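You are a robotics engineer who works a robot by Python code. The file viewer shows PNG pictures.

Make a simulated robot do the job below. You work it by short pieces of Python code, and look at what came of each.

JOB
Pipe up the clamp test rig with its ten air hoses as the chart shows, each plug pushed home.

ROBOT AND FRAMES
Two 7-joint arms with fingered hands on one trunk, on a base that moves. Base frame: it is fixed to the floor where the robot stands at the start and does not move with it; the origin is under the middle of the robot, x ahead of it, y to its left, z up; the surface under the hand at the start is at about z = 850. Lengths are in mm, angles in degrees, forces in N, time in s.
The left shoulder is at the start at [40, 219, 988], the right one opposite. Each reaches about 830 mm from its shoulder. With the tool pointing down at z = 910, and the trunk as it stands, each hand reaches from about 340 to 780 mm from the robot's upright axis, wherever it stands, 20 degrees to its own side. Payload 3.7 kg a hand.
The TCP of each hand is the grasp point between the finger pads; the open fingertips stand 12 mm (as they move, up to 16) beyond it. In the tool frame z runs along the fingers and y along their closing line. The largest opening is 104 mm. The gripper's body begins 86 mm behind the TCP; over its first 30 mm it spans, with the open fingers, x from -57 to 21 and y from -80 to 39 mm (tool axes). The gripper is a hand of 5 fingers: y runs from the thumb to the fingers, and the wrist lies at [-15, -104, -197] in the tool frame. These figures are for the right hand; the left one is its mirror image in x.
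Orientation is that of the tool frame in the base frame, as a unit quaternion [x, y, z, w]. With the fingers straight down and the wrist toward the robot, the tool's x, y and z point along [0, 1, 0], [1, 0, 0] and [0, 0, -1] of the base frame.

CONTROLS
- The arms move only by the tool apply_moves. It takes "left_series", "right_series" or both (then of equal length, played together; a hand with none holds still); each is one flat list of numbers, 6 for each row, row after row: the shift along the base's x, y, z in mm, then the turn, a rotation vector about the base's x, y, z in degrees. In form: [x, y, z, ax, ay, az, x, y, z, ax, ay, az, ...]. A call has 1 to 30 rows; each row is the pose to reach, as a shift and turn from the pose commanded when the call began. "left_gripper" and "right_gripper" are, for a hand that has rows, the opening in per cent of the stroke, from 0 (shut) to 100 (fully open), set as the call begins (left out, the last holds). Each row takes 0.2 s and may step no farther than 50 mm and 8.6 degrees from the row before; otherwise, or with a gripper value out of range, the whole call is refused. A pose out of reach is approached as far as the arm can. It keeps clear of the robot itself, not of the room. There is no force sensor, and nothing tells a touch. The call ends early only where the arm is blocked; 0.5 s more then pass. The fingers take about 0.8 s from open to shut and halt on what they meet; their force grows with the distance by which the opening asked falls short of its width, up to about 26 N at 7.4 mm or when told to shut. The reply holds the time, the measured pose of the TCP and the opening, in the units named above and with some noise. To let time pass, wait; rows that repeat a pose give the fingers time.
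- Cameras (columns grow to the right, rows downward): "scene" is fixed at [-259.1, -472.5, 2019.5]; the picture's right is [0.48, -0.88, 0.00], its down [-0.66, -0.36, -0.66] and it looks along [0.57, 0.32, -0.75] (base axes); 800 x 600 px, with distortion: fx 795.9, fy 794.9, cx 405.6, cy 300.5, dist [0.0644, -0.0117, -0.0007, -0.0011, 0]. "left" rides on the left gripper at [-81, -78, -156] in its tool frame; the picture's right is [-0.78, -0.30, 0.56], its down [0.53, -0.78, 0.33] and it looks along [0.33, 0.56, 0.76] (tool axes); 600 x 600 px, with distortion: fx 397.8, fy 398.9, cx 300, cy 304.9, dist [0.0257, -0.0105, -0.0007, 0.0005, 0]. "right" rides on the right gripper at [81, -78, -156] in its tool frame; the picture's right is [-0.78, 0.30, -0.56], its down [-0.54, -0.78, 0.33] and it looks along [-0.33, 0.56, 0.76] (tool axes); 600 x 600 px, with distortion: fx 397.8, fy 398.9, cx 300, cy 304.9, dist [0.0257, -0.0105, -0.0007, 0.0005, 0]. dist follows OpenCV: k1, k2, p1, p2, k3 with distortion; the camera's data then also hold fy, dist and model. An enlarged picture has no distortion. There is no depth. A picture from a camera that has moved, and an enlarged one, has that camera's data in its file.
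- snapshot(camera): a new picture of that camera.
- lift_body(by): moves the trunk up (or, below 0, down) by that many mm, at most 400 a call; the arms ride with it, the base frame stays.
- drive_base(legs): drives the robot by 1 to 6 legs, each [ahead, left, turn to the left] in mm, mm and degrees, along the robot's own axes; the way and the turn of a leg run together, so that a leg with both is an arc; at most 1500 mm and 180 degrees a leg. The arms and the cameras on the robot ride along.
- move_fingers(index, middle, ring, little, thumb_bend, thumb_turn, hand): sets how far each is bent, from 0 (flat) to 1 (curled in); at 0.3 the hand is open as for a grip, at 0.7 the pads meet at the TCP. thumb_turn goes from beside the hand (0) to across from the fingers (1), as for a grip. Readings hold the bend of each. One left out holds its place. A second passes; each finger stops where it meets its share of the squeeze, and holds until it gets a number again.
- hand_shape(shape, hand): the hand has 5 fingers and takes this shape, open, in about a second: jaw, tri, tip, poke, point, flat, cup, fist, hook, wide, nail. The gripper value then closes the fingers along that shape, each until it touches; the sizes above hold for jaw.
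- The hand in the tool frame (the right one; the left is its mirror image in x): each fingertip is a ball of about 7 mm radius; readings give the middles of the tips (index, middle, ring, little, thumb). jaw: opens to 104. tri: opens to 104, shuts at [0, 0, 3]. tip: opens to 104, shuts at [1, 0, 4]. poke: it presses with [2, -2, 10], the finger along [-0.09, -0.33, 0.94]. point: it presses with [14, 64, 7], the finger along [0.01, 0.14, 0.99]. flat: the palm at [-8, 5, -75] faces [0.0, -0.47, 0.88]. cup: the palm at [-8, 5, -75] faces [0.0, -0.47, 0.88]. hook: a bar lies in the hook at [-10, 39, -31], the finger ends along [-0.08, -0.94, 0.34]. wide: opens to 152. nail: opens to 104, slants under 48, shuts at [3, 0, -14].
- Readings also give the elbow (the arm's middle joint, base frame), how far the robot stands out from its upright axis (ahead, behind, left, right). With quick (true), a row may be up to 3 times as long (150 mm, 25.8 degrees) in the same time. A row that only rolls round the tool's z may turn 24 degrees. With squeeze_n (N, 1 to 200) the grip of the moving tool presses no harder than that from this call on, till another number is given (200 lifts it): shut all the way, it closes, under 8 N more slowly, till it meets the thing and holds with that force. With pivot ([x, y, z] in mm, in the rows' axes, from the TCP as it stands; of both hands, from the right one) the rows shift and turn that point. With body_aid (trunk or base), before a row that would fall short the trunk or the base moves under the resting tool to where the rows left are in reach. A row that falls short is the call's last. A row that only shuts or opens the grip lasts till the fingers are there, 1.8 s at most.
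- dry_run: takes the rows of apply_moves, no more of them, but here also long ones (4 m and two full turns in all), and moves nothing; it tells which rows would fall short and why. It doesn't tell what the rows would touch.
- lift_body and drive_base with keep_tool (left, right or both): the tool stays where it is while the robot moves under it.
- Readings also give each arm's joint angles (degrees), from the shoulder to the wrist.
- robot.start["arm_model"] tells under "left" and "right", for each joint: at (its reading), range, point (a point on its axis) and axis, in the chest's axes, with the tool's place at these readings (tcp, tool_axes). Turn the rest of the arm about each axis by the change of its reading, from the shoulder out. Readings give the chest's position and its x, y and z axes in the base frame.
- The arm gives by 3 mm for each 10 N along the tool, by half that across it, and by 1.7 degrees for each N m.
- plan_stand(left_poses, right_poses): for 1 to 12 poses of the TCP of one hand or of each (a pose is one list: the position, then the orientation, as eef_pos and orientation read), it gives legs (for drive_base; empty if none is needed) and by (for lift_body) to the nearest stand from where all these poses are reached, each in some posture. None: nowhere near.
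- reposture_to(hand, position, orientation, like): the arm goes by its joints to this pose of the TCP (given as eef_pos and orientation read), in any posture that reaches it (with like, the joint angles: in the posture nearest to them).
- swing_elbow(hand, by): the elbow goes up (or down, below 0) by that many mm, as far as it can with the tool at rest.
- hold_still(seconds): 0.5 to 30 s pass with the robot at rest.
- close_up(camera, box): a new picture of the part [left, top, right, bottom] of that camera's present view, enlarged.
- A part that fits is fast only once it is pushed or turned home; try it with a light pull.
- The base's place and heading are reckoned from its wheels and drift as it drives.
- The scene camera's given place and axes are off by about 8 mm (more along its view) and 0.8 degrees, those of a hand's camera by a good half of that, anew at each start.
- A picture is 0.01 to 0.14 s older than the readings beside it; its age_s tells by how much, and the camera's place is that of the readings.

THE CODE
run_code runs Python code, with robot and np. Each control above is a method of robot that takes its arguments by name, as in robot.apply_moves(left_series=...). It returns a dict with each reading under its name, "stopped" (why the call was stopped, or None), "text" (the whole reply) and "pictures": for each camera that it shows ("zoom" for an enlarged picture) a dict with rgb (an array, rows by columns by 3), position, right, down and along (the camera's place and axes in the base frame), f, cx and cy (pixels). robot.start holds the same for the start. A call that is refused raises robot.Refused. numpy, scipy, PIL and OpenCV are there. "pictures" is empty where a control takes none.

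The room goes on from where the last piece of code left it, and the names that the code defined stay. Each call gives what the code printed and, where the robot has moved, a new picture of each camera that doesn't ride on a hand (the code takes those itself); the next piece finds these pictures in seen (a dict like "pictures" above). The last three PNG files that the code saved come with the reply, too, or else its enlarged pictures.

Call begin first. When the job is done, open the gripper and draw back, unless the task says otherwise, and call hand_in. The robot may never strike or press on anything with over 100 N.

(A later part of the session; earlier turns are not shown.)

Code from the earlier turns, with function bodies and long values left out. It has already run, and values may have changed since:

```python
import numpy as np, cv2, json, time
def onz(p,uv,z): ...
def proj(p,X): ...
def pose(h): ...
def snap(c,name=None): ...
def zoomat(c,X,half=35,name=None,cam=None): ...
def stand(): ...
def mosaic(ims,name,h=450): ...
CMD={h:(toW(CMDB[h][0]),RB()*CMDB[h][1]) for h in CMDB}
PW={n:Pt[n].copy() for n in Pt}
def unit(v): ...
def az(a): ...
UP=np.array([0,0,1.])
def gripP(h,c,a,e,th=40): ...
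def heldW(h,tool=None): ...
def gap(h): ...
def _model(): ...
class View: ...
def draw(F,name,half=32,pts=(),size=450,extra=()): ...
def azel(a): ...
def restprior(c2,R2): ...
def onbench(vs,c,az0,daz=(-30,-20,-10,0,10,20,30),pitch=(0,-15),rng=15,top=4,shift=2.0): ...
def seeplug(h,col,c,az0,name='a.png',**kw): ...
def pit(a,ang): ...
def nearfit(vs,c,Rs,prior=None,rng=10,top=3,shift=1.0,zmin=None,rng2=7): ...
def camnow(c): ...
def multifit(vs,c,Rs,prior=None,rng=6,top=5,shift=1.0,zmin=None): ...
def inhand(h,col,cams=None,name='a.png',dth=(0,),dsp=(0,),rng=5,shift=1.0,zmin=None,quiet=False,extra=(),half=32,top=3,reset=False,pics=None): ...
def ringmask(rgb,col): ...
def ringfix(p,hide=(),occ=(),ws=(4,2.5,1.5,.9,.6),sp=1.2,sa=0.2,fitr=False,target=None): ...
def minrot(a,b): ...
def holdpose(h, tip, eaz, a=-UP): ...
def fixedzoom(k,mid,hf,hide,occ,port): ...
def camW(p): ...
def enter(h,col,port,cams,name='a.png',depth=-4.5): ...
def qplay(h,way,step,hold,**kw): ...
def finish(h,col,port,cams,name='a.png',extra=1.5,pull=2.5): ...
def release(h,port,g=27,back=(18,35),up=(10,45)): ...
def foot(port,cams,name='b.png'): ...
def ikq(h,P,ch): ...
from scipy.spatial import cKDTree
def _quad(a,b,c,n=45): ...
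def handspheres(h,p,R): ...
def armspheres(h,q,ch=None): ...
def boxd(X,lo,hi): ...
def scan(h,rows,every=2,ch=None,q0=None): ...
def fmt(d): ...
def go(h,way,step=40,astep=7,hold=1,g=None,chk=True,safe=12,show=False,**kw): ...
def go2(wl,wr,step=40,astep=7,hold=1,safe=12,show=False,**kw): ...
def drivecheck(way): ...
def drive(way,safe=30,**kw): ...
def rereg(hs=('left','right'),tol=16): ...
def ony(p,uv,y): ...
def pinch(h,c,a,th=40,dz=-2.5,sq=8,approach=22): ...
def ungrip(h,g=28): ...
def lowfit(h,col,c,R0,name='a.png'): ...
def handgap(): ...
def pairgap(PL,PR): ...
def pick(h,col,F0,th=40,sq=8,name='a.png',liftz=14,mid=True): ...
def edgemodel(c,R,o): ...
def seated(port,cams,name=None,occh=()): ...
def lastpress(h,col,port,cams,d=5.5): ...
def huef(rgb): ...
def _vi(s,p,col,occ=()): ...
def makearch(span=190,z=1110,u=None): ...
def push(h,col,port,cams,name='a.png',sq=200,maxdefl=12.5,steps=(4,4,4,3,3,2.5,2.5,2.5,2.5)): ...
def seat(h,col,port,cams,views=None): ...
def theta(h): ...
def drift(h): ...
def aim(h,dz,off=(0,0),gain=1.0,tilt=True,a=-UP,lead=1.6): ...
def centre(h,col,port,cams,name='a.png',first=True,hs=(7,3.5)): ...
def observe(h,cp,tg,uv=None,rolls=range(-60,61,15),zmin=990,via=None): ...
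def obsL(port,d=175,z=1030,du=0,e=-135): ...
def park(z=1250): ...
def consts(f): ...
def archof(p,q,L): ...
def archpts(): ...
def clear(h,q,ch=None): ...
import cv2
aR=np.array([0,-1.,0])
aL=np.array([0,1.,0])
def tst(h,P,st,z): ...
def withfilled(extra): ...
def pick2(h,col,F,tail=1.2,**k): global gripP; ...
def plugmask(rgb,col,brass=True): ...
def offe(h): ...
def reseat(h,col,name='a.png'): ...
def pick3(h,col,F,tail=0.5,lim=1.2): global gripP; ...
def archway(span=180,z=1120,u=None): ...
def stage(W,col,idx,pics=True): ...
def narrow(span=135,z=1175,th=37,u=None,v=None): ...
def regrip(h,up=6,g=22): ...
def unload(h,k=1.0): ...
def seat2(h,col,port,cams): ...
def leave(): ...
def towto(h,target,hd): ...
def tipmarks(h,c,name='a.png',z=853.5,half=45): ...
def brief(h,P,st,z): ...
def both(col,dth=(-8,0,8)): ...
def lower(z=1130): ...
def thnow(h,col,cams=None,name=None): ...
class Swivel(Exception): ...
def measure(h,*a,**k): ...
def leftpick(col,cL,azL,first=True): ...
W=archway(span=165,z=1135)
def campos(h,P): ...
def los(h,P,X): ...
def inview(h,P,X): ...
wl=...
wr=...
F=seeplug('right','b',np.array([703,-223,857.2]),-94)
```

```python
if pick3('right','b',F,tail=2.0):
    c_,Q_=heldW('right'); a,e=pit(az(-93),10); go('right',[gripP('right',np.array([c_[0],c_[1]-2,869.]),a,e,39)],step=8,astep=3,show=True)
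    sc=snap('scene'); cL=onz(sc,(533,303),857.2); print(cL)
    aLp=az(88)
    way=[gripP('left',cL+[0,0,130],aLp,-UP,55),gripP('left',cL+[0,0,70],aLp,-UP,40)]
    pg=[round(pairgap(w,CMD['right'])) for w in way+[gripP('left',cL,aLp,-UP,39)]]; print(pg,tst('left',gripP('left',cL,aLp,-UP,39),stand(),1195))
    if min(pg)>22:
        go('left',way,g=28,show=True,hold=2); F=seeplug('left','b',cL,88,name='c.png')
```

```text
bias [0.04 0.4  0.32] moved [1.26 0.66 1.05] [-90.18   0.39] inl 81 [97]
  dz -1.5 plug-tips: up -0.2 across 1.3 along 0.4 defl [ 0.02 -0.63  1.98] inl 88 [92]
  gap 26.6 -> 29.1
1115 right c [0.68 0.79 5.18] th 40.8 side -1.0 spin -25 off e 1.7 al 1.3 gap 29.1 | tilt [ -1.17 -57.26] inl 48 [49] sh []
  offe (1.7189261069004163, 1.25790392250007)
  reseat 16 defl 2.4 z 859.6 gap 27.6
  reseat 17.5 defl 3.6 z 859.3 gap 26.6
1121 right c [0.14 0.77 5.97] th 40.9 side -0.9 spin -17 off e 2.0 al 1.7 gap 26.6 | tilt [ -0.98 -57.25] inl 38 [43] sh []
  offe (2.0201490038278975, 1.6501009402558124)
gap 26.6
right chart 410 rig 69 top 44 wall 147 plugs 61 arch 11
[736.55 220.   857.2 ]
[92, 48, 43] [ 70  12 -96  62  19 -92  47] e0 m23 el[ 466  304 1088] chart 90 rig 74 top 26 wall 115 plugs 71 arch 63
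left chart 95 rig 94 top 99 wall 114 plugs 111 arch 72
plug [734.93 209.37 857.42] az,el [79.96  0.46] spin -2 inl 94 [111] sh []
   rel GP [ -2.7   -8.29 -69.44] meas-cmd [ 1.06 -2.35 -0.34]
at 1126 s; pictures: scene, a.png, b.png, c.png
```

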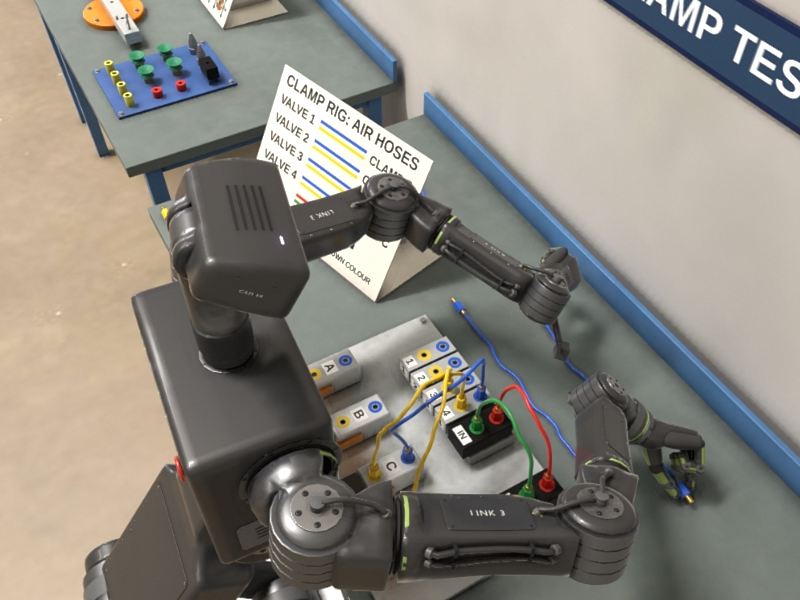

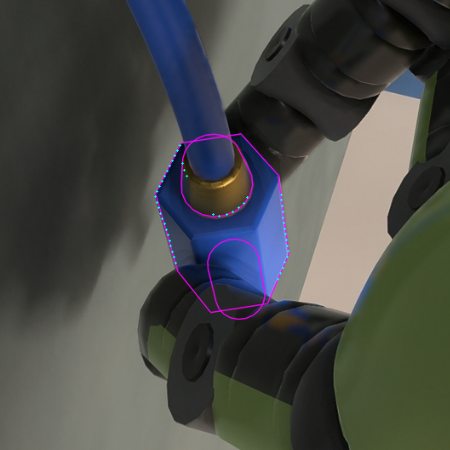

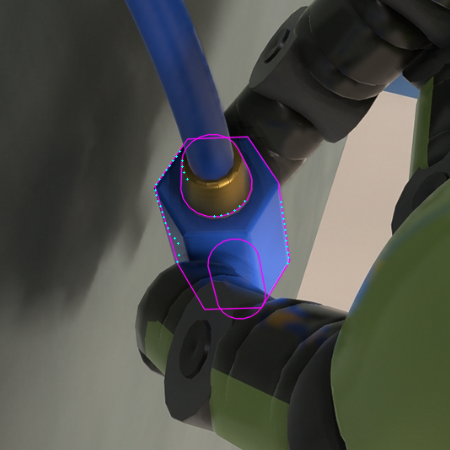

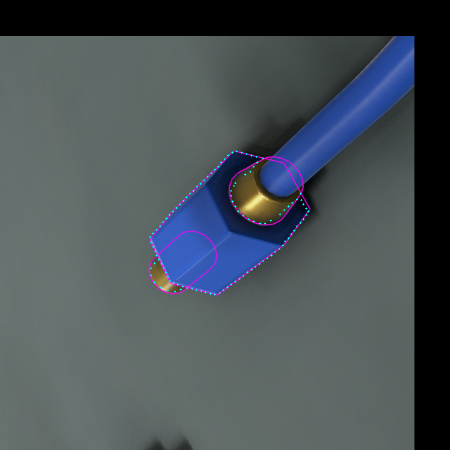

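```python
def archway(span=170,z=1130,u=None):
    cl,Ql=heldW('left',CMD['left']); cr,Qr=heldW('right',CMD['right']); m=(cl+cr)/2; d=unit((cl-cr)*[1,1,0]); L=np.linalg.norm((cl-cr)[:2])
    if u is None: u=m[0]-40
    W=[]
    for ds,ang,zz,k in ((8,17,872,0.0),(35,33,877,0.05),(85,50,886,0.15),(135,64,935,0.4),(200,78,1030,0.75),(L-span,90,z,1)):
        s=L-ds; dd=unit(d*(1-k)+np.array([0,1,0])*k); mm=np.array([m[0]+(u-m[0])*k,m[1],zz]); w=[]
        for h,sg in (('left',1),('right',-1)):
            a,e=pit(sg*dd,ang); w.append(gripP(h,mm+sg*dd*s/2,a,e,39))
        W.append(w)
    print('pairgaps',[round(pairgap(a,b)) for a,b in W]); return W
g_=pairgap(gripP('left',F['c'],unit(F['a']*[1,1,0]),-UP,39),CMD['right']); print(g_)
if g_>20 and pick3('left','b',F,tail=2.0):
    W=archway(span=165,z=1135)
    if min(pairgap(a,b) for a,b in W)>25:
        stage(W,'b',[0,1,2])
        inhand('left','b',dth=(-8,0,8,16),dsp=(-10,0,10),name='a.png')
        inhand('right','b',dth=(-8,0,8,16),dsp=(-10,0,10),name='b.png')
```

```text
52.80860913935015
  bias [0.2  0.51 1.02] moved [0.1  0.02 0.74] [78.94  0.59] inl 72 [85]
  dz -1.5 plug-tips: up -1.3 across 1.4 along 2.2 defl [-0.97  0.51  1.58] inl 74 [87]
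  dz -3.0 plug-tips: up -1.0 across -0.1 along 2.1 defl [ 0.2  -0.46  3.06] inl 35 [44]
  gap 28.0 -> 27.3
1133 left c [ 1.62 -0.58  6.62] th 41.4 side -0.9 spin 15 off e 0.6 al 3.7 gap 27.3 | tilt [ 9.1  56.53] inl 33 [38] sh []
  offe (0.649876328343283, 3.711869992443539)
gap 25.9
pairgaps [57, 94, 135, 171, 197, 154]
0 True [25.9 25.5]
1 True [25.5 25.5]
2 True [26.9 25.5]
1139 left c [ 5.36 -1.76  5.98] th 65.7 side -3.2 spin 8 off e 0.5 al 6.6 gap 26.9 | tilt [ 0.18 52.66] inl 37 [42] sh []
1139 right c [1.43 2.27 2.48] th 42.0 side -2.1 spin -13 off e 0.0 al -2.0 gap 25.5 | tilt [ -4.63 -38.71] inl 36 [37] sh []
at 1139 s; pictures: scene, c.png, a.png, b.png
```

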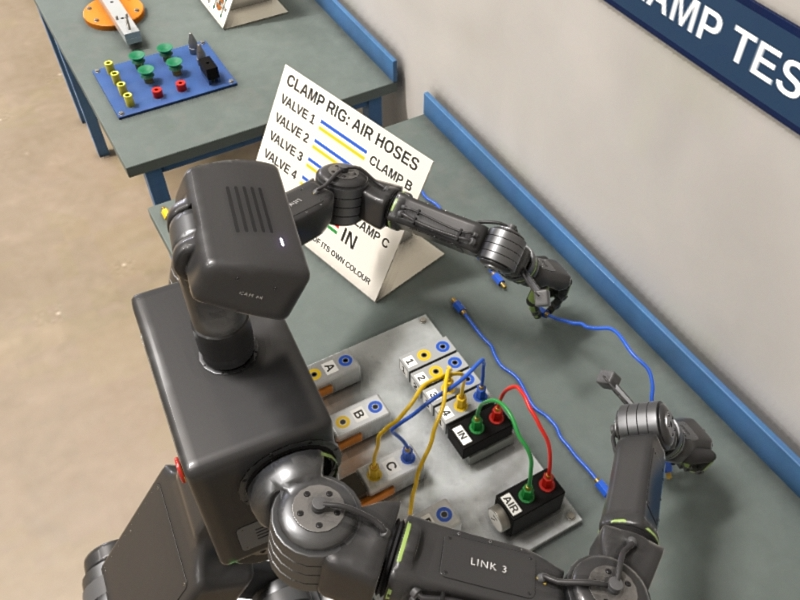

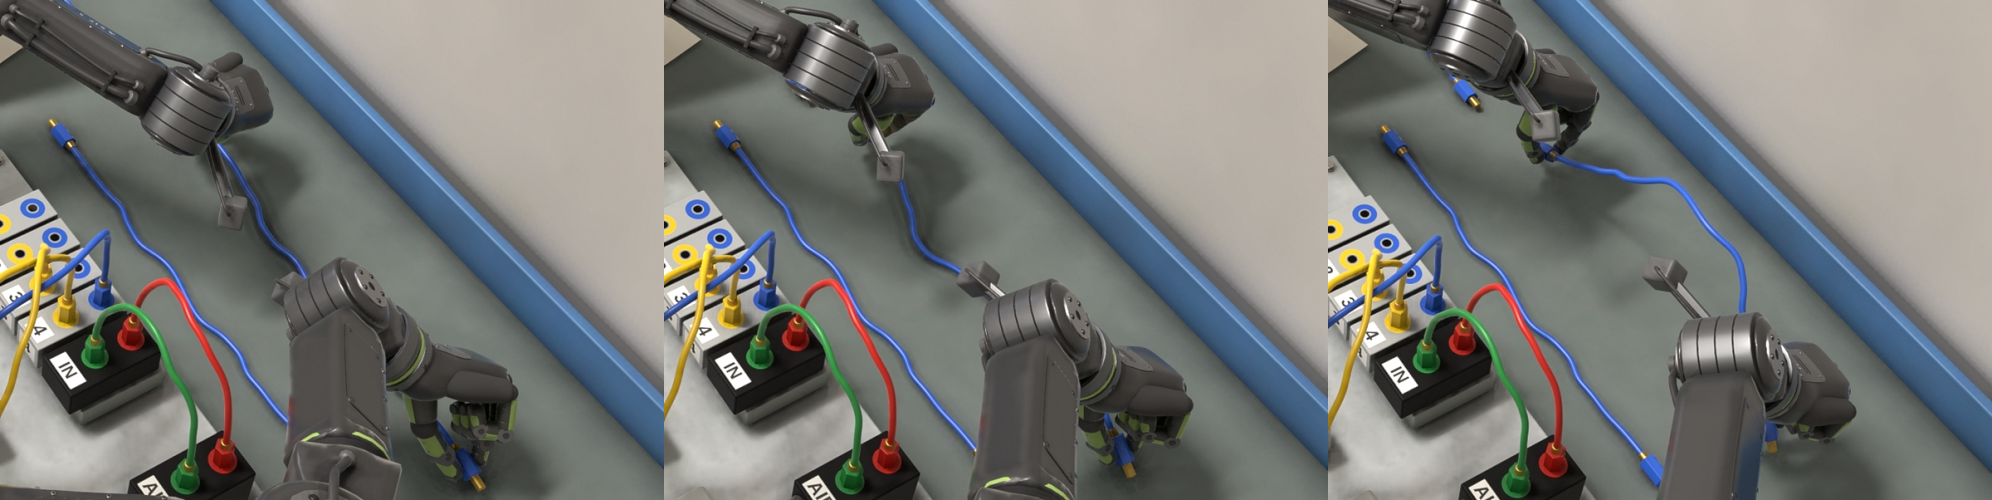

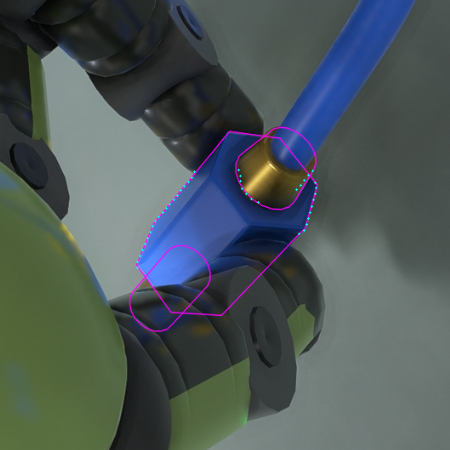

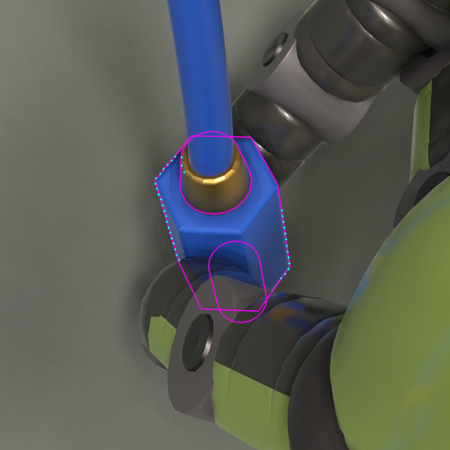

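```python
def archpose(span,z,angL,angR,m=None,k=0.3):
    cl,_=heldW('left',CMD['left']); cr,_=heldW('right',CMD['right']); d=unit((cl-cr)*[1,1,0]); dd=unit(d*(1-k)+np.array([0,1,0])*k)
    if m is None: m=(cl+cr)/2
    mm=np.array([m[0],m[1],z]); w=[]
    for h,sg,ang in (('left',1,angL),('right',-1,angR)):
        a,e=pit(sg*dd,ang); w.append(gripP(h,mm+sg*dd*span/2,a,e,39))
    return w
w=archpose(290,915,48,64); print(pairgap(*w))
go2([w[0]],[w[1]],step=14,astep=5,hold=2)
for i in range(3):
    inhand('left','b',dth=(-16,-8,0,8),dsp=(-10,0,10),name='a.png')
    if theta('left')<42 or gap('left')<22: break
    qplay('left',[(None,None)],3,10)
inhand('right','b',dth=(-8,0,8),dsp=(-10,0,10),name='b.png')
```

```text
110.43596240336618
1141 left c [ 3.11 -0.9   6.99] th 62.3 side -3.5 spin 8 off e 2.0 al 5.1 gap 26.9 | tilt [-1.64 51.93] inl 39 [44] sh []
1143 left c [ 2.83 -0.48  9.26] th 47.5 side -4.1 spin 14 off e 2.5 al 7.1 gap 23.3 | tilt [-2.49 44.05] inl 31 [33] sh []
1145 left c [ 2.93 -0.25  9.79] th 47.0 side -3.6 spin 14 off e 2.8 al 7.6 gap 23.3 | tilt [-1.96 43.73] inl 31 [32] sh []
1148 right c [1.37 1.24 1.61] th 40.5 side -2.7 spin -13 off e -0.5 al -2.6 gap 25.5 | tilt [ -3.58 -26.32] inl 42 [43] sh []
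at 1148 s; pictures: scene, a.png, b.png
```

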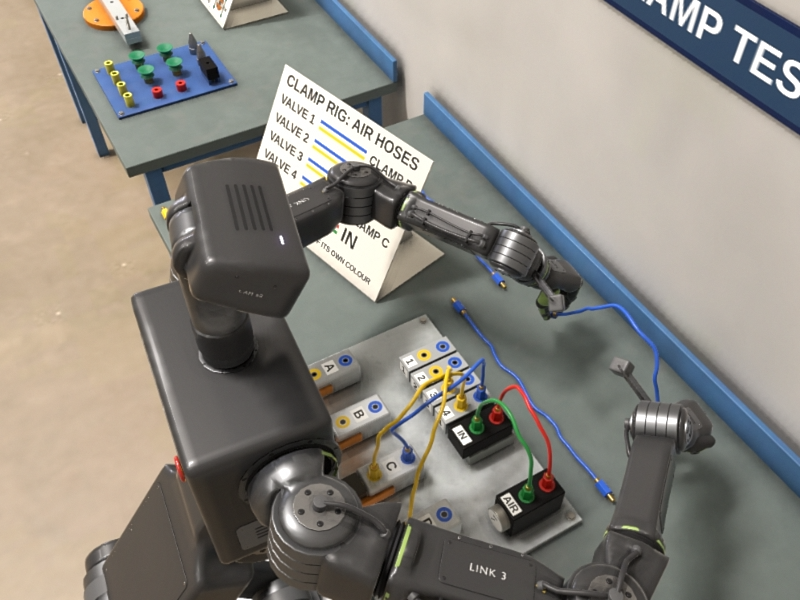

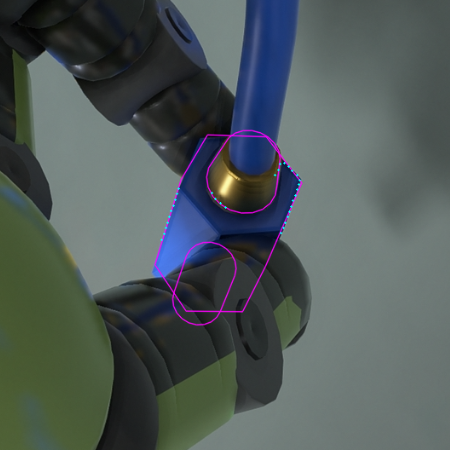

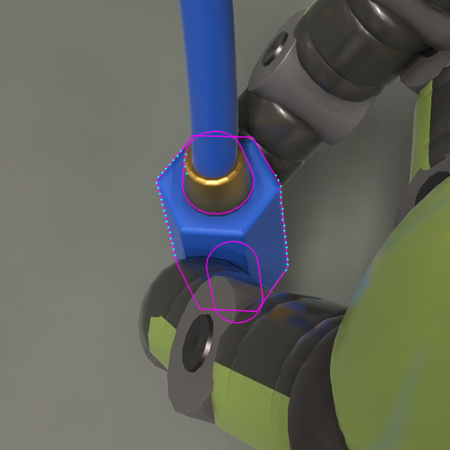

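```python
w1=archpose(230,915,66,78,k=0.5); 
go2([w1[0]],[w1[1]],step=14,astep=5,hold=1,show=True); print(gap('left'))
m=(heldW('left')[0]+heldW('right')[0])/2
w2=archpose(160,905,84,90,m=m,k=0.9); print(pairgap(*w2))
go2([w2[0]],[w2[1]],step=14,astep=5,hold=2,show=True); print(gap('left'))
both('b',dth=(-8,0,8))
```

```text
left chart 77 rig 113 top 108 wall 133 plugs 157 arch 107
right chart 493 rig 117 top 96 wall 139 plugs 135 arch 105
23.317804356328235
148.6882758648153
left chart 63 rig 109 top 78 wall 135 plugs 149 arch 114
right chart 493 rig 108 top 70 wall 137 plugs 111 arch 93
23.317804356328235
1151 left c [ 1.82 -0.37  7.99] th 45.4 side -5.0 spin 13 off e 2.1 al 5.6 gap 23.3 | tilt [-5.1  12.22] inl 73 [32, 61] sh [0.12 2.28]
1151 right c [1.77 1.52 2.72] th 40.2 side -3.0 spin -11 off e 0.5 al -2.0 gap 25.5 | tilt [-3.01 -1.24] inl 83 [37, 60] sh [ 0.18 -2.22]
at 1151 s; pictures: scene, a.png, b.png
```

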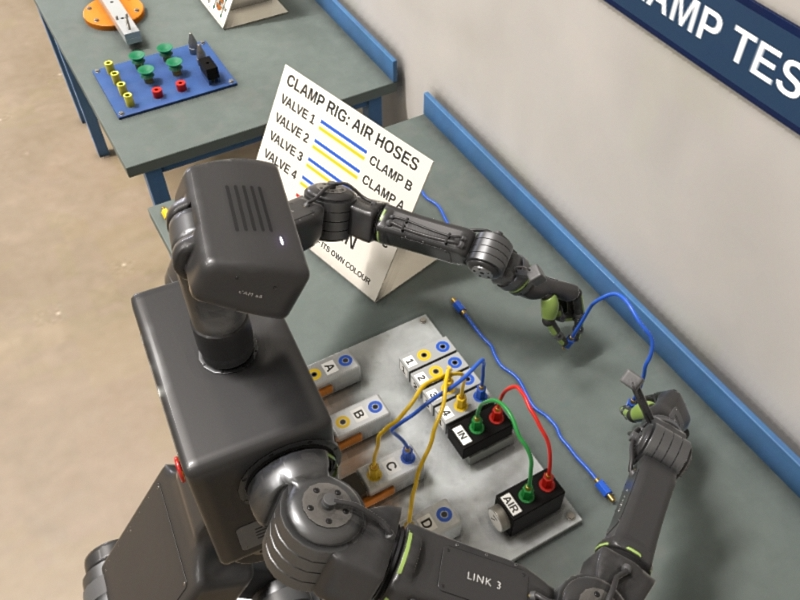

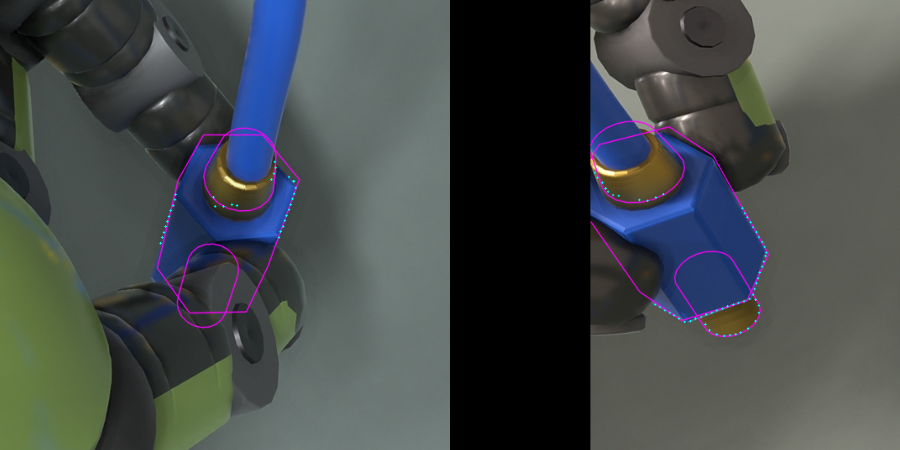

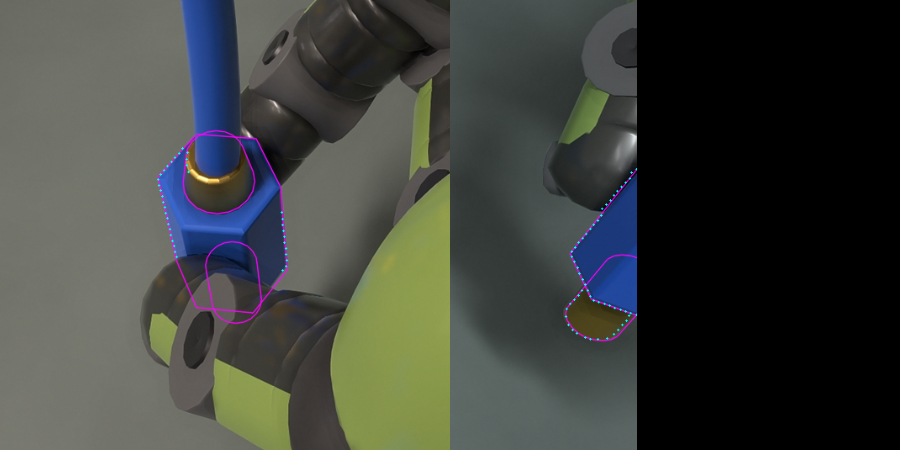

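```python
cl,Ql=heldW('left'); tipW=cl+Ql.apply([0,0,24.7]); cr,_=heldW('right')
PL=holdpose('left',[tipW[0],tipW[1],853],-90); PR=gripP('right',cr+[0,-5,-10],-UP,az(102),40)
print(brief('left',PL,stand(),1195),pairgap(PL,PR))
go2([PL],[PR],step=8,astep=4,hold=2,show=True)
inhand('left','b',['left','right'],dth=(-4,0,4),dsp=(-10,0,10),shift=2,name='a.png')
cl,Ql=heldW('left'); print('tip',cl+Ql.apply([0,0,24.7]))
P0=CMD['left']; z0=(cl+Ql.apply([0,0,24.7]))[2]-850
qplay('left',[(P0[0]-[0,0,z0+1],None)],2,2)
qplay('left',[(None,None)],3,2,left_gripper=0,squeeze_n=5)
for dz in (3.5,6,8):
    qplay('left',[(P0[0]-[0,0,z0+dz],None)],2,3)
    print('defl',pose('left')[0]-CMD['left'][0])
    inhand('left','b',['left','right'],dth=(-4,0,4),dsp=(-10,0,10),shift=2,name='a.png')
    if offe('left')[1]<2 or offe('left')[0]>3.2: break
qplay('left',[(None,None)],3,2,left_gripper=0,squeeze_n=11)
qplay('left',[(P0[0]+[0,0,5],None)],4,2)
inhand('left','b',['left','right'],dth=(-4,0,4),dsp=(-10,0,10),shift=2,name='b.png')
```

```text
l e0 m57 a114 c41 r64 p135 t41 w143 158.48682136462878
left chart 41 rig 64 top 41 wall 138 plugs 135 arch 112
right chart 495 rig 96 top 63 wall 126 plugs 118 arch 102
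1153 left c [-0.8   0.22  5.98] th 47.4 side -3.4 spin 6 off e 2.6 al 2.2 gap 23.3 | tilt [1.61 1.9 ] inl 94 [32, 87] sh [ 1.12 -1.95]
tip [709.74  86.76 855.44]
defl [-0.63 -0.13  5.48]
1156 left c [-0.87 -0.8   5.29] th 47.5 side -3.7 spin 5 off e 1.8 al 1.6 gap 23.9 | tilt [1.47 1.94] inl 113 [32, 105] sh [-0.03 -1.96]
1159 left c [ 0.62 -1.17  4.47] th 45.3 side -0.8 spin 8 off e 0.4 al 1.2 gap 23.0 | tilt [ 4.23 -0.11] inl 114 [31, 91] sh [-1.51 -1.1 ]
at 1159 s; pictures: scene, a.png, b.png
```

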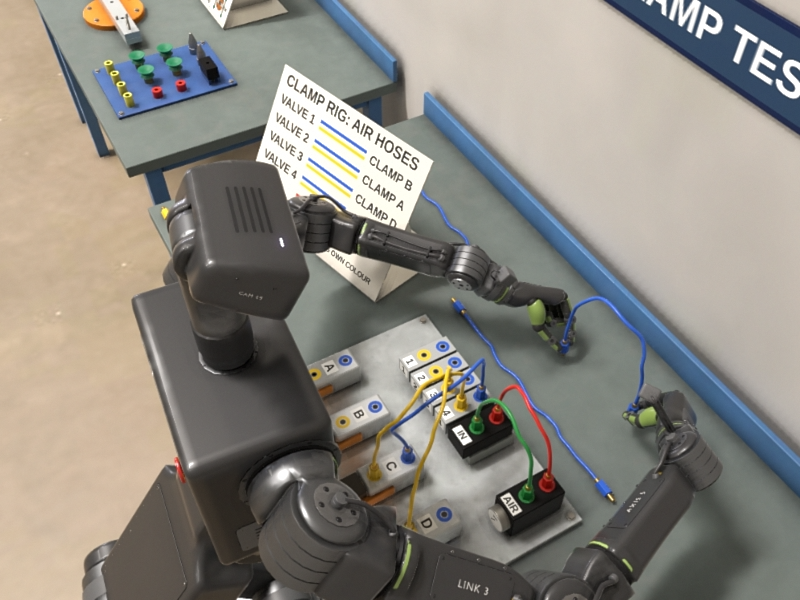

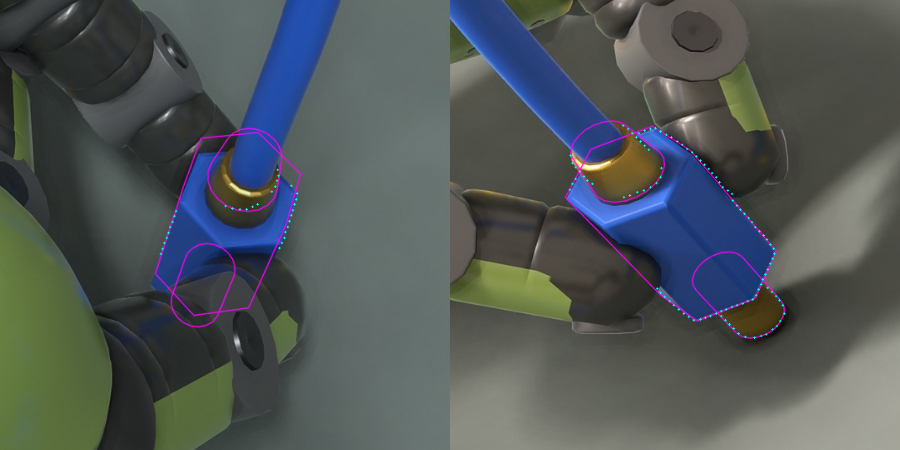

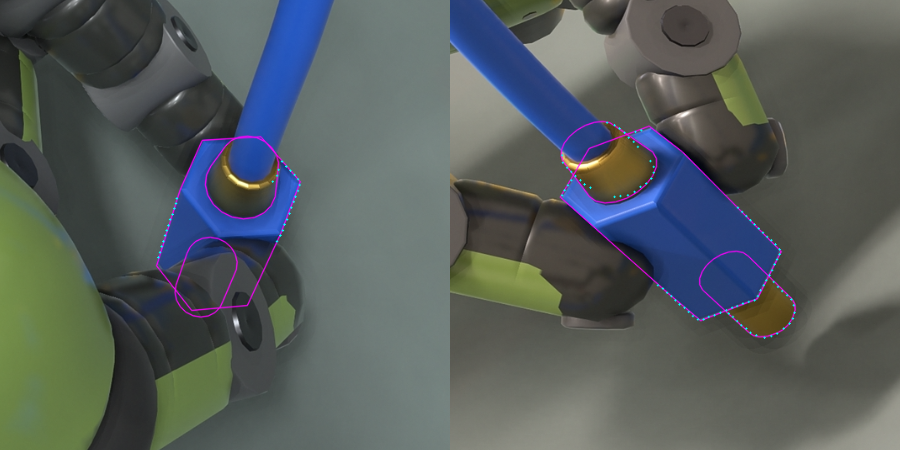

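```python
qplay('left',[(None,None)],3,1,left_gripper=0,squeeze_n=13)
go2([gripP('left',np.array([705,72,1000.]),-UP,az(-90),40)],[gripP('right',np.array([700,-70,1000.]),-UP,az(92),39)],step=16,astep=4,show=True)
if min(gap('left'),gap('right'))>21.5:
    narrow(u=680,v=0,z=1185,span=130,th=37)
    drive([(-170,70,-5),(-165,35,-12)])
    lower(1130)
    print(gap('left'),gap('right'))
    rereg(); both('b')
```

```text
left chart 46 rig 81 top 61 wall 143 plugs 141 arch 116
right chart 479 rig 100 top 75 wall 128 plugs 128 arch 112
left chart 84 rig 174 top 183 wall 148 plugs 175 arch 148
right chart 477 rig 177 top 167 wall 150 plugs 171 arch 136
drive chart 110 rig 233 top 252 wall 171 plugs 236 arch 84
stand [-164.74   38.47  -12.44]
23.571805191796408 26.85963514271927
reg [['Db'], ['Db', '1y']] [ 0.72 -0.63  3.14] res 1.06
1172 left c [ 0.76 -1.54  8.79] th 39.0 side -2.7 spin 7 off e 2.7 al 5.3 gap 23.6 | tilt [-2.62  2.3 ] inl 85 [31, 65] sh [0.3  1.78]
1172 right c [1.56 0.82 2.11] th 33.6 side -2.0 spin -7 off e -0.1 al -1.5 gap 26.9 | tilt [-1.74  3.47] inl 135 [49, 107] sh [-0.17 -1.38]
at 1172 s; pictures: scene, a.png, b.png
```

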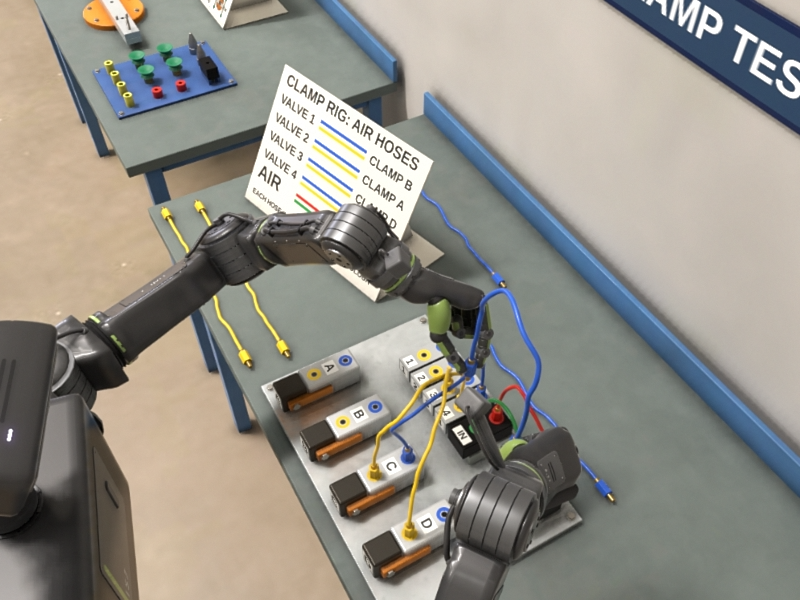

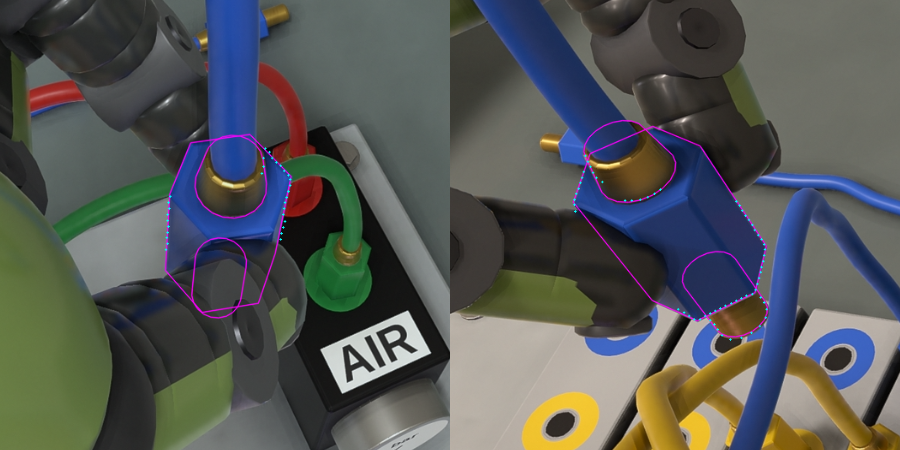

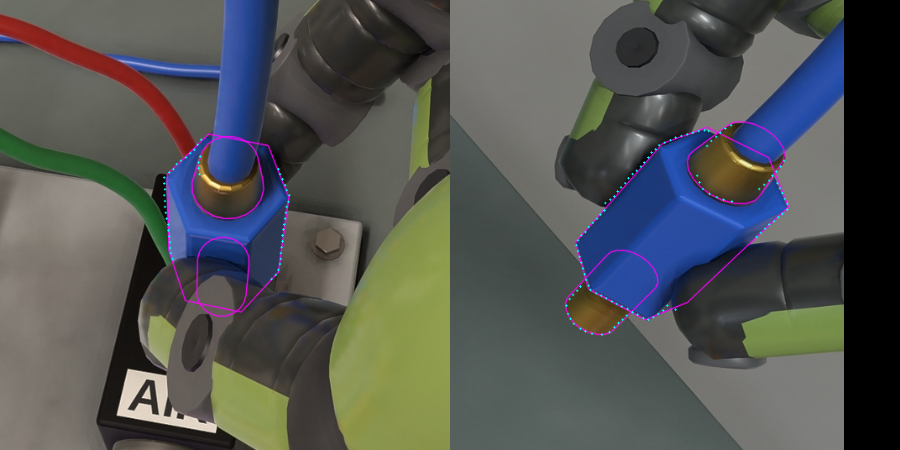

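```python
port='3b'; X=PW[port]+[0,0,10]
PLf=holdpose('left',PW[port]+[0,3,35],-120)
res=[]
for u in (330,360,390,420):
  for v in (-70,-40,-10,20):
    for z in (1060,1090,1120,1150):
      for e in (45,60,75):
        P=gripP('right',np.array([u,v,z],float),-UP,az(e),36); uv=inview('right',P,X)
        if not(40<uv[0]<230 and 60<uv[1]<560): continue
        Xs,r=handspheres('right',*P); a_=(cKDTree(archpts()).query(np.vstack([Xs,P[0]-[0,0,28]]))[0]-np.r_[r,5]).min()-3
        if a_<28: continue
        res.append((round(los('right',P,X)),u,v,z,e,round(a_),np.round(uv),round(np.linalg.norm(campos('right',P)-X)),round(np.hypot(u-505,v-98))))
res.sort(key=lambda t:-t[0])
for r_ in res[:14]: print(r_)
pl=snap('left'); pr=snap('right'); ims=[]
for p_ in (pl,pr):
    im=p_['rgb'].copy()
    for Y in archpts():
        uv=proj(p_,Y)
        if 0<uv[0]<600 and 0<uv[1]<600: cv2.circle(im,(int(uv[0]),int(uv[1])),1,(255,0,255),-1)
    ims.append(im)
mosaic(ims,'c.png',750)
```

```text
(17, 420, -10, 1150, 45, 49, array([159., 455.]), 439, 137)
(14, 420, -10, 1120, 45, 34, array([149., 445.]), 411, 137)
(13, 420, -10, 1150, 60, 49, array([177., 420.]), 445, 137)
(11, 390, 20, 1150, 45, 29, array([179., 414.]), 447, 139)
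(10, 390, -10, 1150, 45, 49, array([150., 428.]), 451, 158)
(10, 390, -10, 1150, 60, 49, array([175., 393.]), 457, 158)
(10, 420, -40, 1150, 45, 75, array([128., 470.]), 445, 162)
(10, 420, -10, 1120, 60, 38, array([169., 409.]), 418, 137)
(9, 360, -70, 1090, 75, 35, array([142., 312.]), 447, 222)
(9, 360, -70, 1120, 75, 49, array([151., 328.]), 470, 222)
(9, 360, -70, 1150, 75, 71, array([159., 342.]), 494, 222)
(9, 390, -40, 1150, 45, 62, array([121., 441.]), 456, 180)
(9, 390, 20, 1150, 60, 29, array([204., 387.]), 452, 139)
(8, 330, -10, 1120, 60, 31, array([166., 331.]), 462, 206)
at 1172 s; pictures: c.png
```

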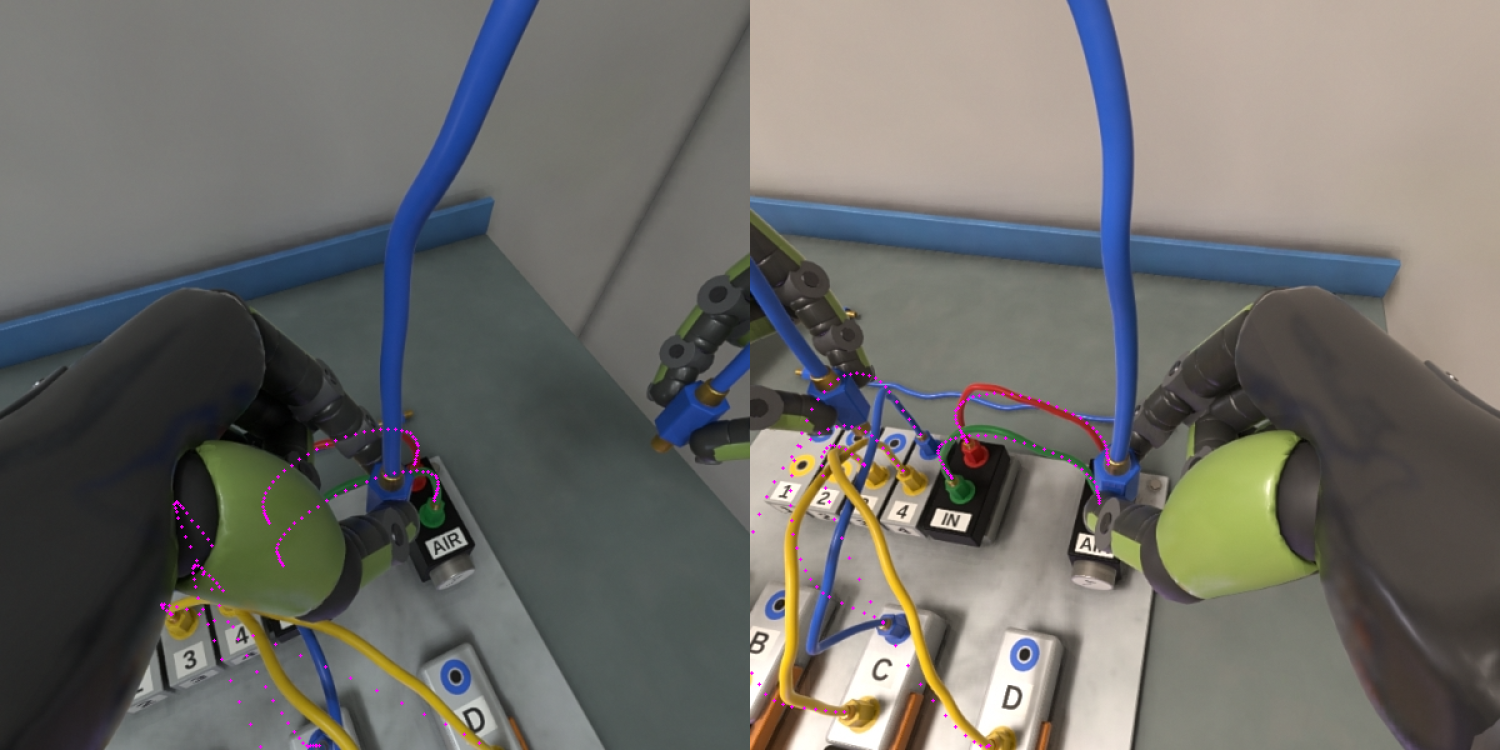

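```python
print(CMD['right'][0],campos('right',CMD['right']))
h='left'; col='b'; cams=['left','right']
PRh=gripP('right',np.array([450,-80,1115.]),-UP,az(72),35)
o0=campos('right',CMD['right']); o1=campos('right',PRh); print(unit(o0-X),unit(o1-X),inview('right',PRh,X),brief('right',PRh,stand(),1130))
wl=[holdpose('left',[505,112,1150],-115),holdpose('left',[508,108,1040],-120),holdpose('left',PW[port]+[0,3,35],-120)]
wr=[gripP('right',np.array([450,-45,1185.]),-UP,az(72),35),gripP('right',np.array([450,-70,1140.]),-UP,az(72),35),PRh]
print([round(pairgap(a,b)) for a,b in zip(wl,wr)])
go2(wl,wr,step=22,hold=2,show=True)
M=measure(h,col,port,cams,dth=(-8,-4,0,4,8),dsp=(-10,0,10),top=3,rng=6)
```

```text
[ 383.23 -169.83 1188.43] [ 302.76 -188.49 1362.09]
[-0.36 -0.51  0.78] [-0.32 -0.41  0.85] [103.83 411.3 ] r e0 m47 a70 c498 r196 p167 t286 w411
[156, 187, 217]
left chart 125 rig 59 top 141 wall 314 plugs 34 arch 25
right chart 485 rig 196 top 251 wall 385 plugs 167 arch 70
1177 l 3b tip [ 0.66  4.49 36.17] tilt [-1.9 -1.4] | c [ 1.11 -0.66  7.47] th 37.0 side -4.0 spin 5 gap 23.9 inl 92 [33, 76] sh [-0.2  0.3] rg [(596, 15), (448, 52)] defl [0.2 1.6 0.3]
at 1177 s; pictures: scene, a.png
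```

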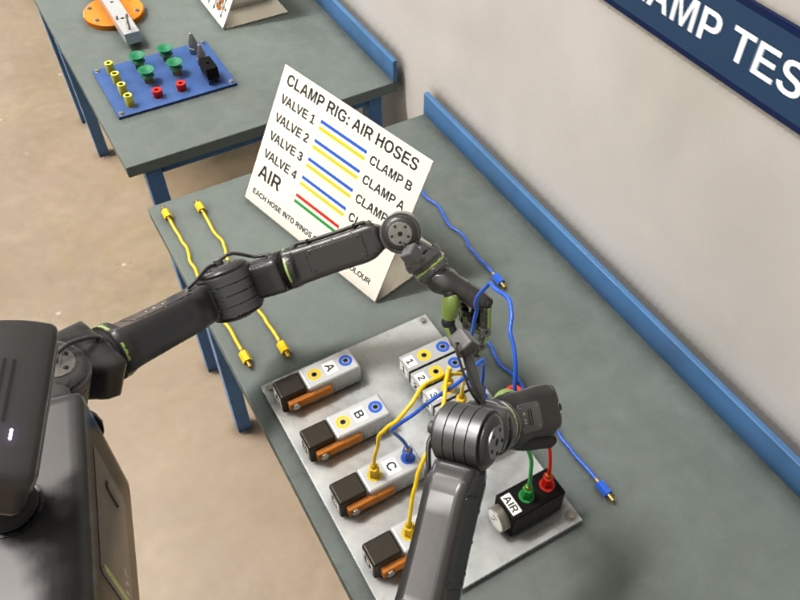

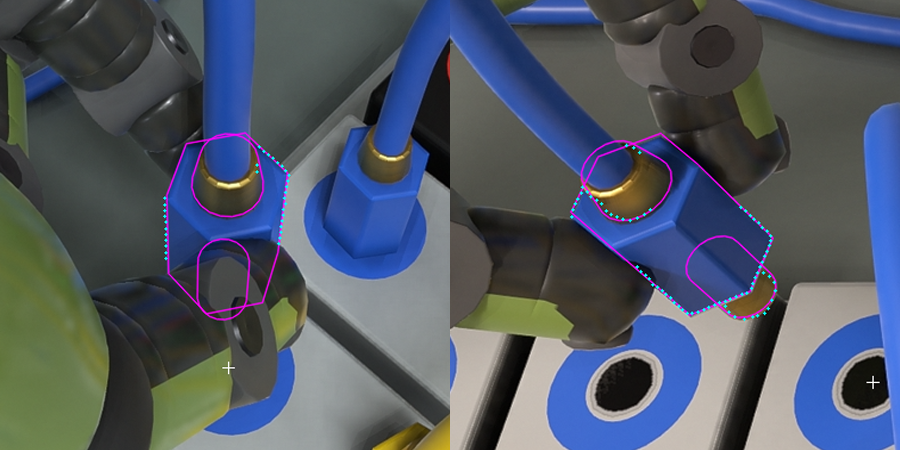

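```python
go('right',[(CMD['right'][0]+[0,16,0],None)],step=10,hold=2,show=True)
zoomat('right',X,60,'c.png')
M=measure(h,col,port,cams,dth=(-4,0,4))
```

```text
right chart 483 rig 197 top 226 wall 411 plugs 169 arch 67
1179 l 3b tip [ 1.43  4.09 36.15] tilt [-1.3 -2.9] | c [ 1.52 -0.42  7.42] th 36.0 side -2.6 spin 7 gap 23.9 inl 87 [32, 72] sh [-0.3  0.3] rg [(625, 15), (505, 86)] defl [0.3 1.7 0.5]
at 1179 s; pictures: scene, c.png, a.png
```

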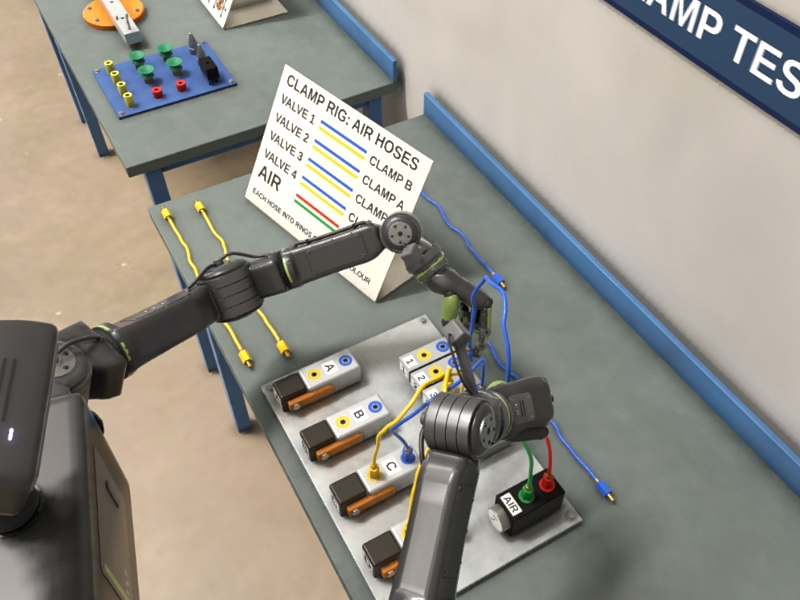

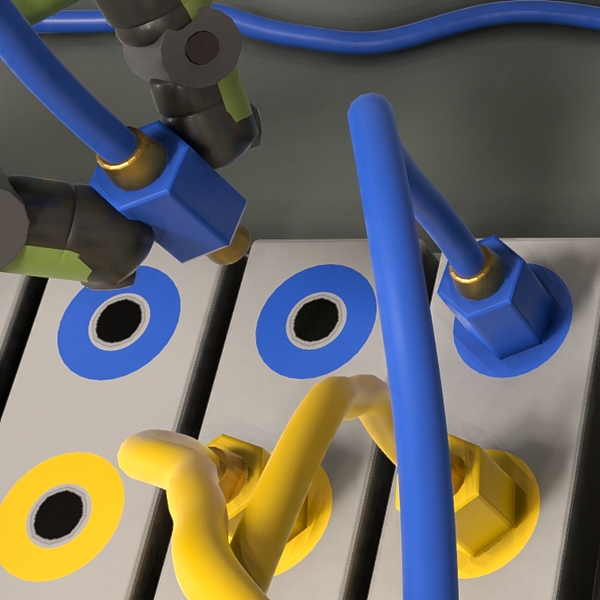

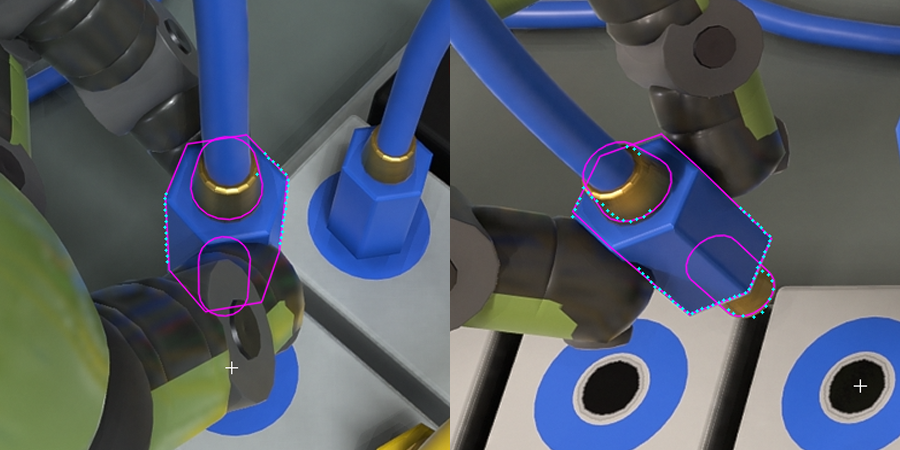

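```python
ok=centre(h,col,port,cams,first=False,hs=(14,6,3.2)); print(ok)
```

```text
1180 l 3b tip [-0.1  -0.75 12.64] tilt [-0.5 -1. ] | c [ 1.35 -0.49  7.45] th 35.0 side -2.4 spin 7 gap 23.9 inl 72 [29, 53] sh [-0.2 -0.1] rg [(506, 1), (326, 53)] defl [ 0.6  1.4 -0.9]
1181 l 3b tip [-0.33 -0.29  6.83] tilt [ 0.4 -0.2] | c [ 1.21 -0.39  7.65] th 33.7 side -2.0 spin 8 gap 23.9 inl 53 [28, 40] sh [-0.3 -0. ] rg [(468, 0), (282, 52)] defl [0.1 1.5 0.1]
1182 l 3b tip [-0.15  0.53  3.03] tilt [-1.2  0.6] | c [ 1.24 -0.42  7.72] th 32.8 side -3.2 spin 5 gap 23.9 inl 51 [28, 38] sh [-0.2  0. ] rg [(455, 0), (282, 46)] defl [0.5 1.8 0. ]
True
at 1182 s; pictures: scene, a.png
```

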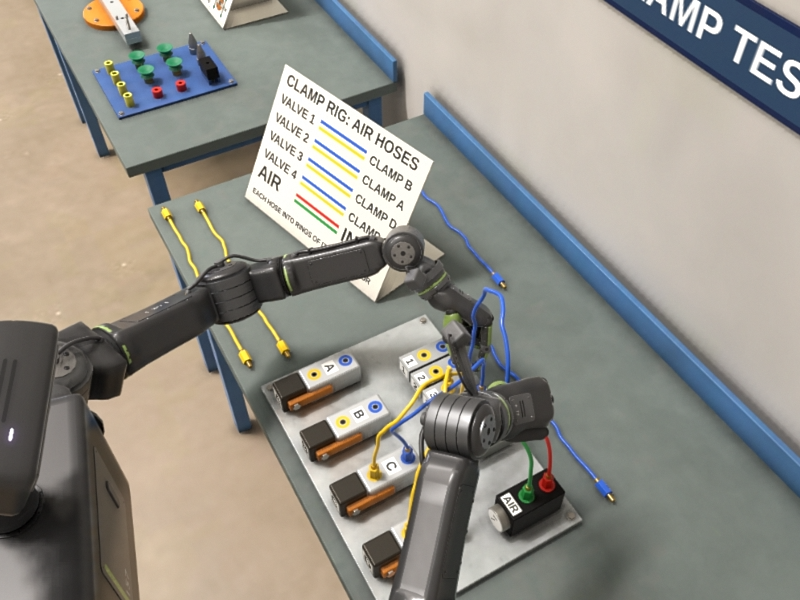

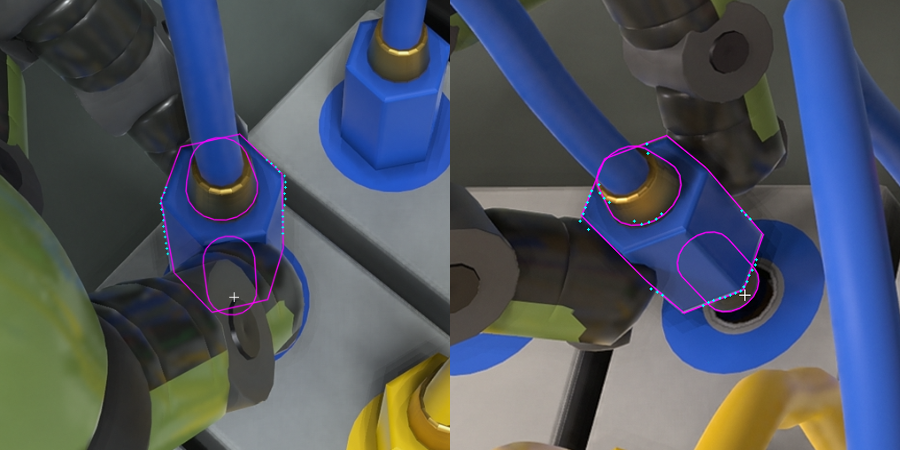

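```python
r=seat2(h,col,port,cams); print(r)
```

```text
1184 l 3b tip [-0.32 -0.86 -2.83] tilt [-3.  -2.5] | c [ 0.57 -0.42  7.24] th 29.2 side -3.2 spin 4 gap 21.0 inl 45 [23, 32] sh [0.  0.1] rg [(467, 0), (273, 31)] defl [0.8 1.9 0.9]
entered True
1186 l 3b tip [-0.22  0.05 -4.89] tilt [-3.6  1.6] | c [ 0.42 -0.38  6.53] th 32.5 side -5.9 spin 7 gap 21.0 inl 35 [24, 30] sh [-0.1 -0.1] rg [(458, 0), (263, 18)] defl [1.3 0.9 2.1]
1187 l 3b tip [-0.24  0.16 -6.31] tilt [-2.7  2.1] | c [-0.05  0.18  5.87] th 33.4 side -5.6 spin 9 gap 21.0 inl 31 [23, 21] sh [ 0.1 -0.3] rg [(444, 0), (236, 20)] defl [2.3 0.7 3.9]
1188 l 3b tip [ 0.04  0.18 -6.96] tilt [0.5 2. ] | c [-0.03  0.22  5.47] th 35.0 side -3.0 spin 7 gap 21.0 inl 31 [20, 18] sh [ 0.1 -0.2] rg [(442, 0), (215, 11)] defl [2.4 0.1 6.9]
1189 l 3b tip [ 0.05 -0.01 -7.49] tilt [ 0.6 -0. ] | c [-0.33  0.23  5.24] th 33.3 side -2.1 spin 6 gap 21.0 inl 28 [19, 19] sh [ 0.  -0.1] rg [(444, 0), (209, 14)] defl [2.9 0.4 9.1]
1191 l 3b tip [  0.28  -0.02 -11.57] tilt [ 1.8 -0.1] | c [0.26 0.35 5.16] th 33.8 side -0.9 spin 9 gap 20.7 inl 23 [14, 19] sh [-0.  -0.2] rg [(443, 3), (180, 2)] defl [2.6 0.2 8.2]
pushed True
1192 l 3b tip [  0.29  -0.04 -11.67] tilt [ 1.8 -0.2] | c [0.36 0.41 5.19] th 33.7 side -0.9 spin 9 gap 20.7 inl 23 [13, 19] sh [-0. -0.] rg [(439, 2), (200, 3)] defl [2.5 0.2 9.2]
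1193 l 3b tip [  0.18  -0.08 -11.5 ] tilt [ 1.1 -0.5] | c [0.98 0.05 6.05] th 32.9 side -0.6 spin 10 gap 20.7 inl 25 [14, 17] sh [-0.1 -0.2] rg [(441, 2), (208, 12)] defl [ 1.   1.6 -1.4]
   depth pressed -11.67 pulled -11.50
holds True
1195 l 3b tip [  0.29   0.01 -11.78] tilt [1.7 0. ] | c [0.47 0.34 5.23] th 33.8 side -0.8 spin 11 gap 21.9 inl 27 [14, 22] sh [0.1 0. ] rg [(444, 3), (205, 1)] defl [1.9 1.9 5.8]
True
at 1196 s; pictures: scene, a.png, b.png
```

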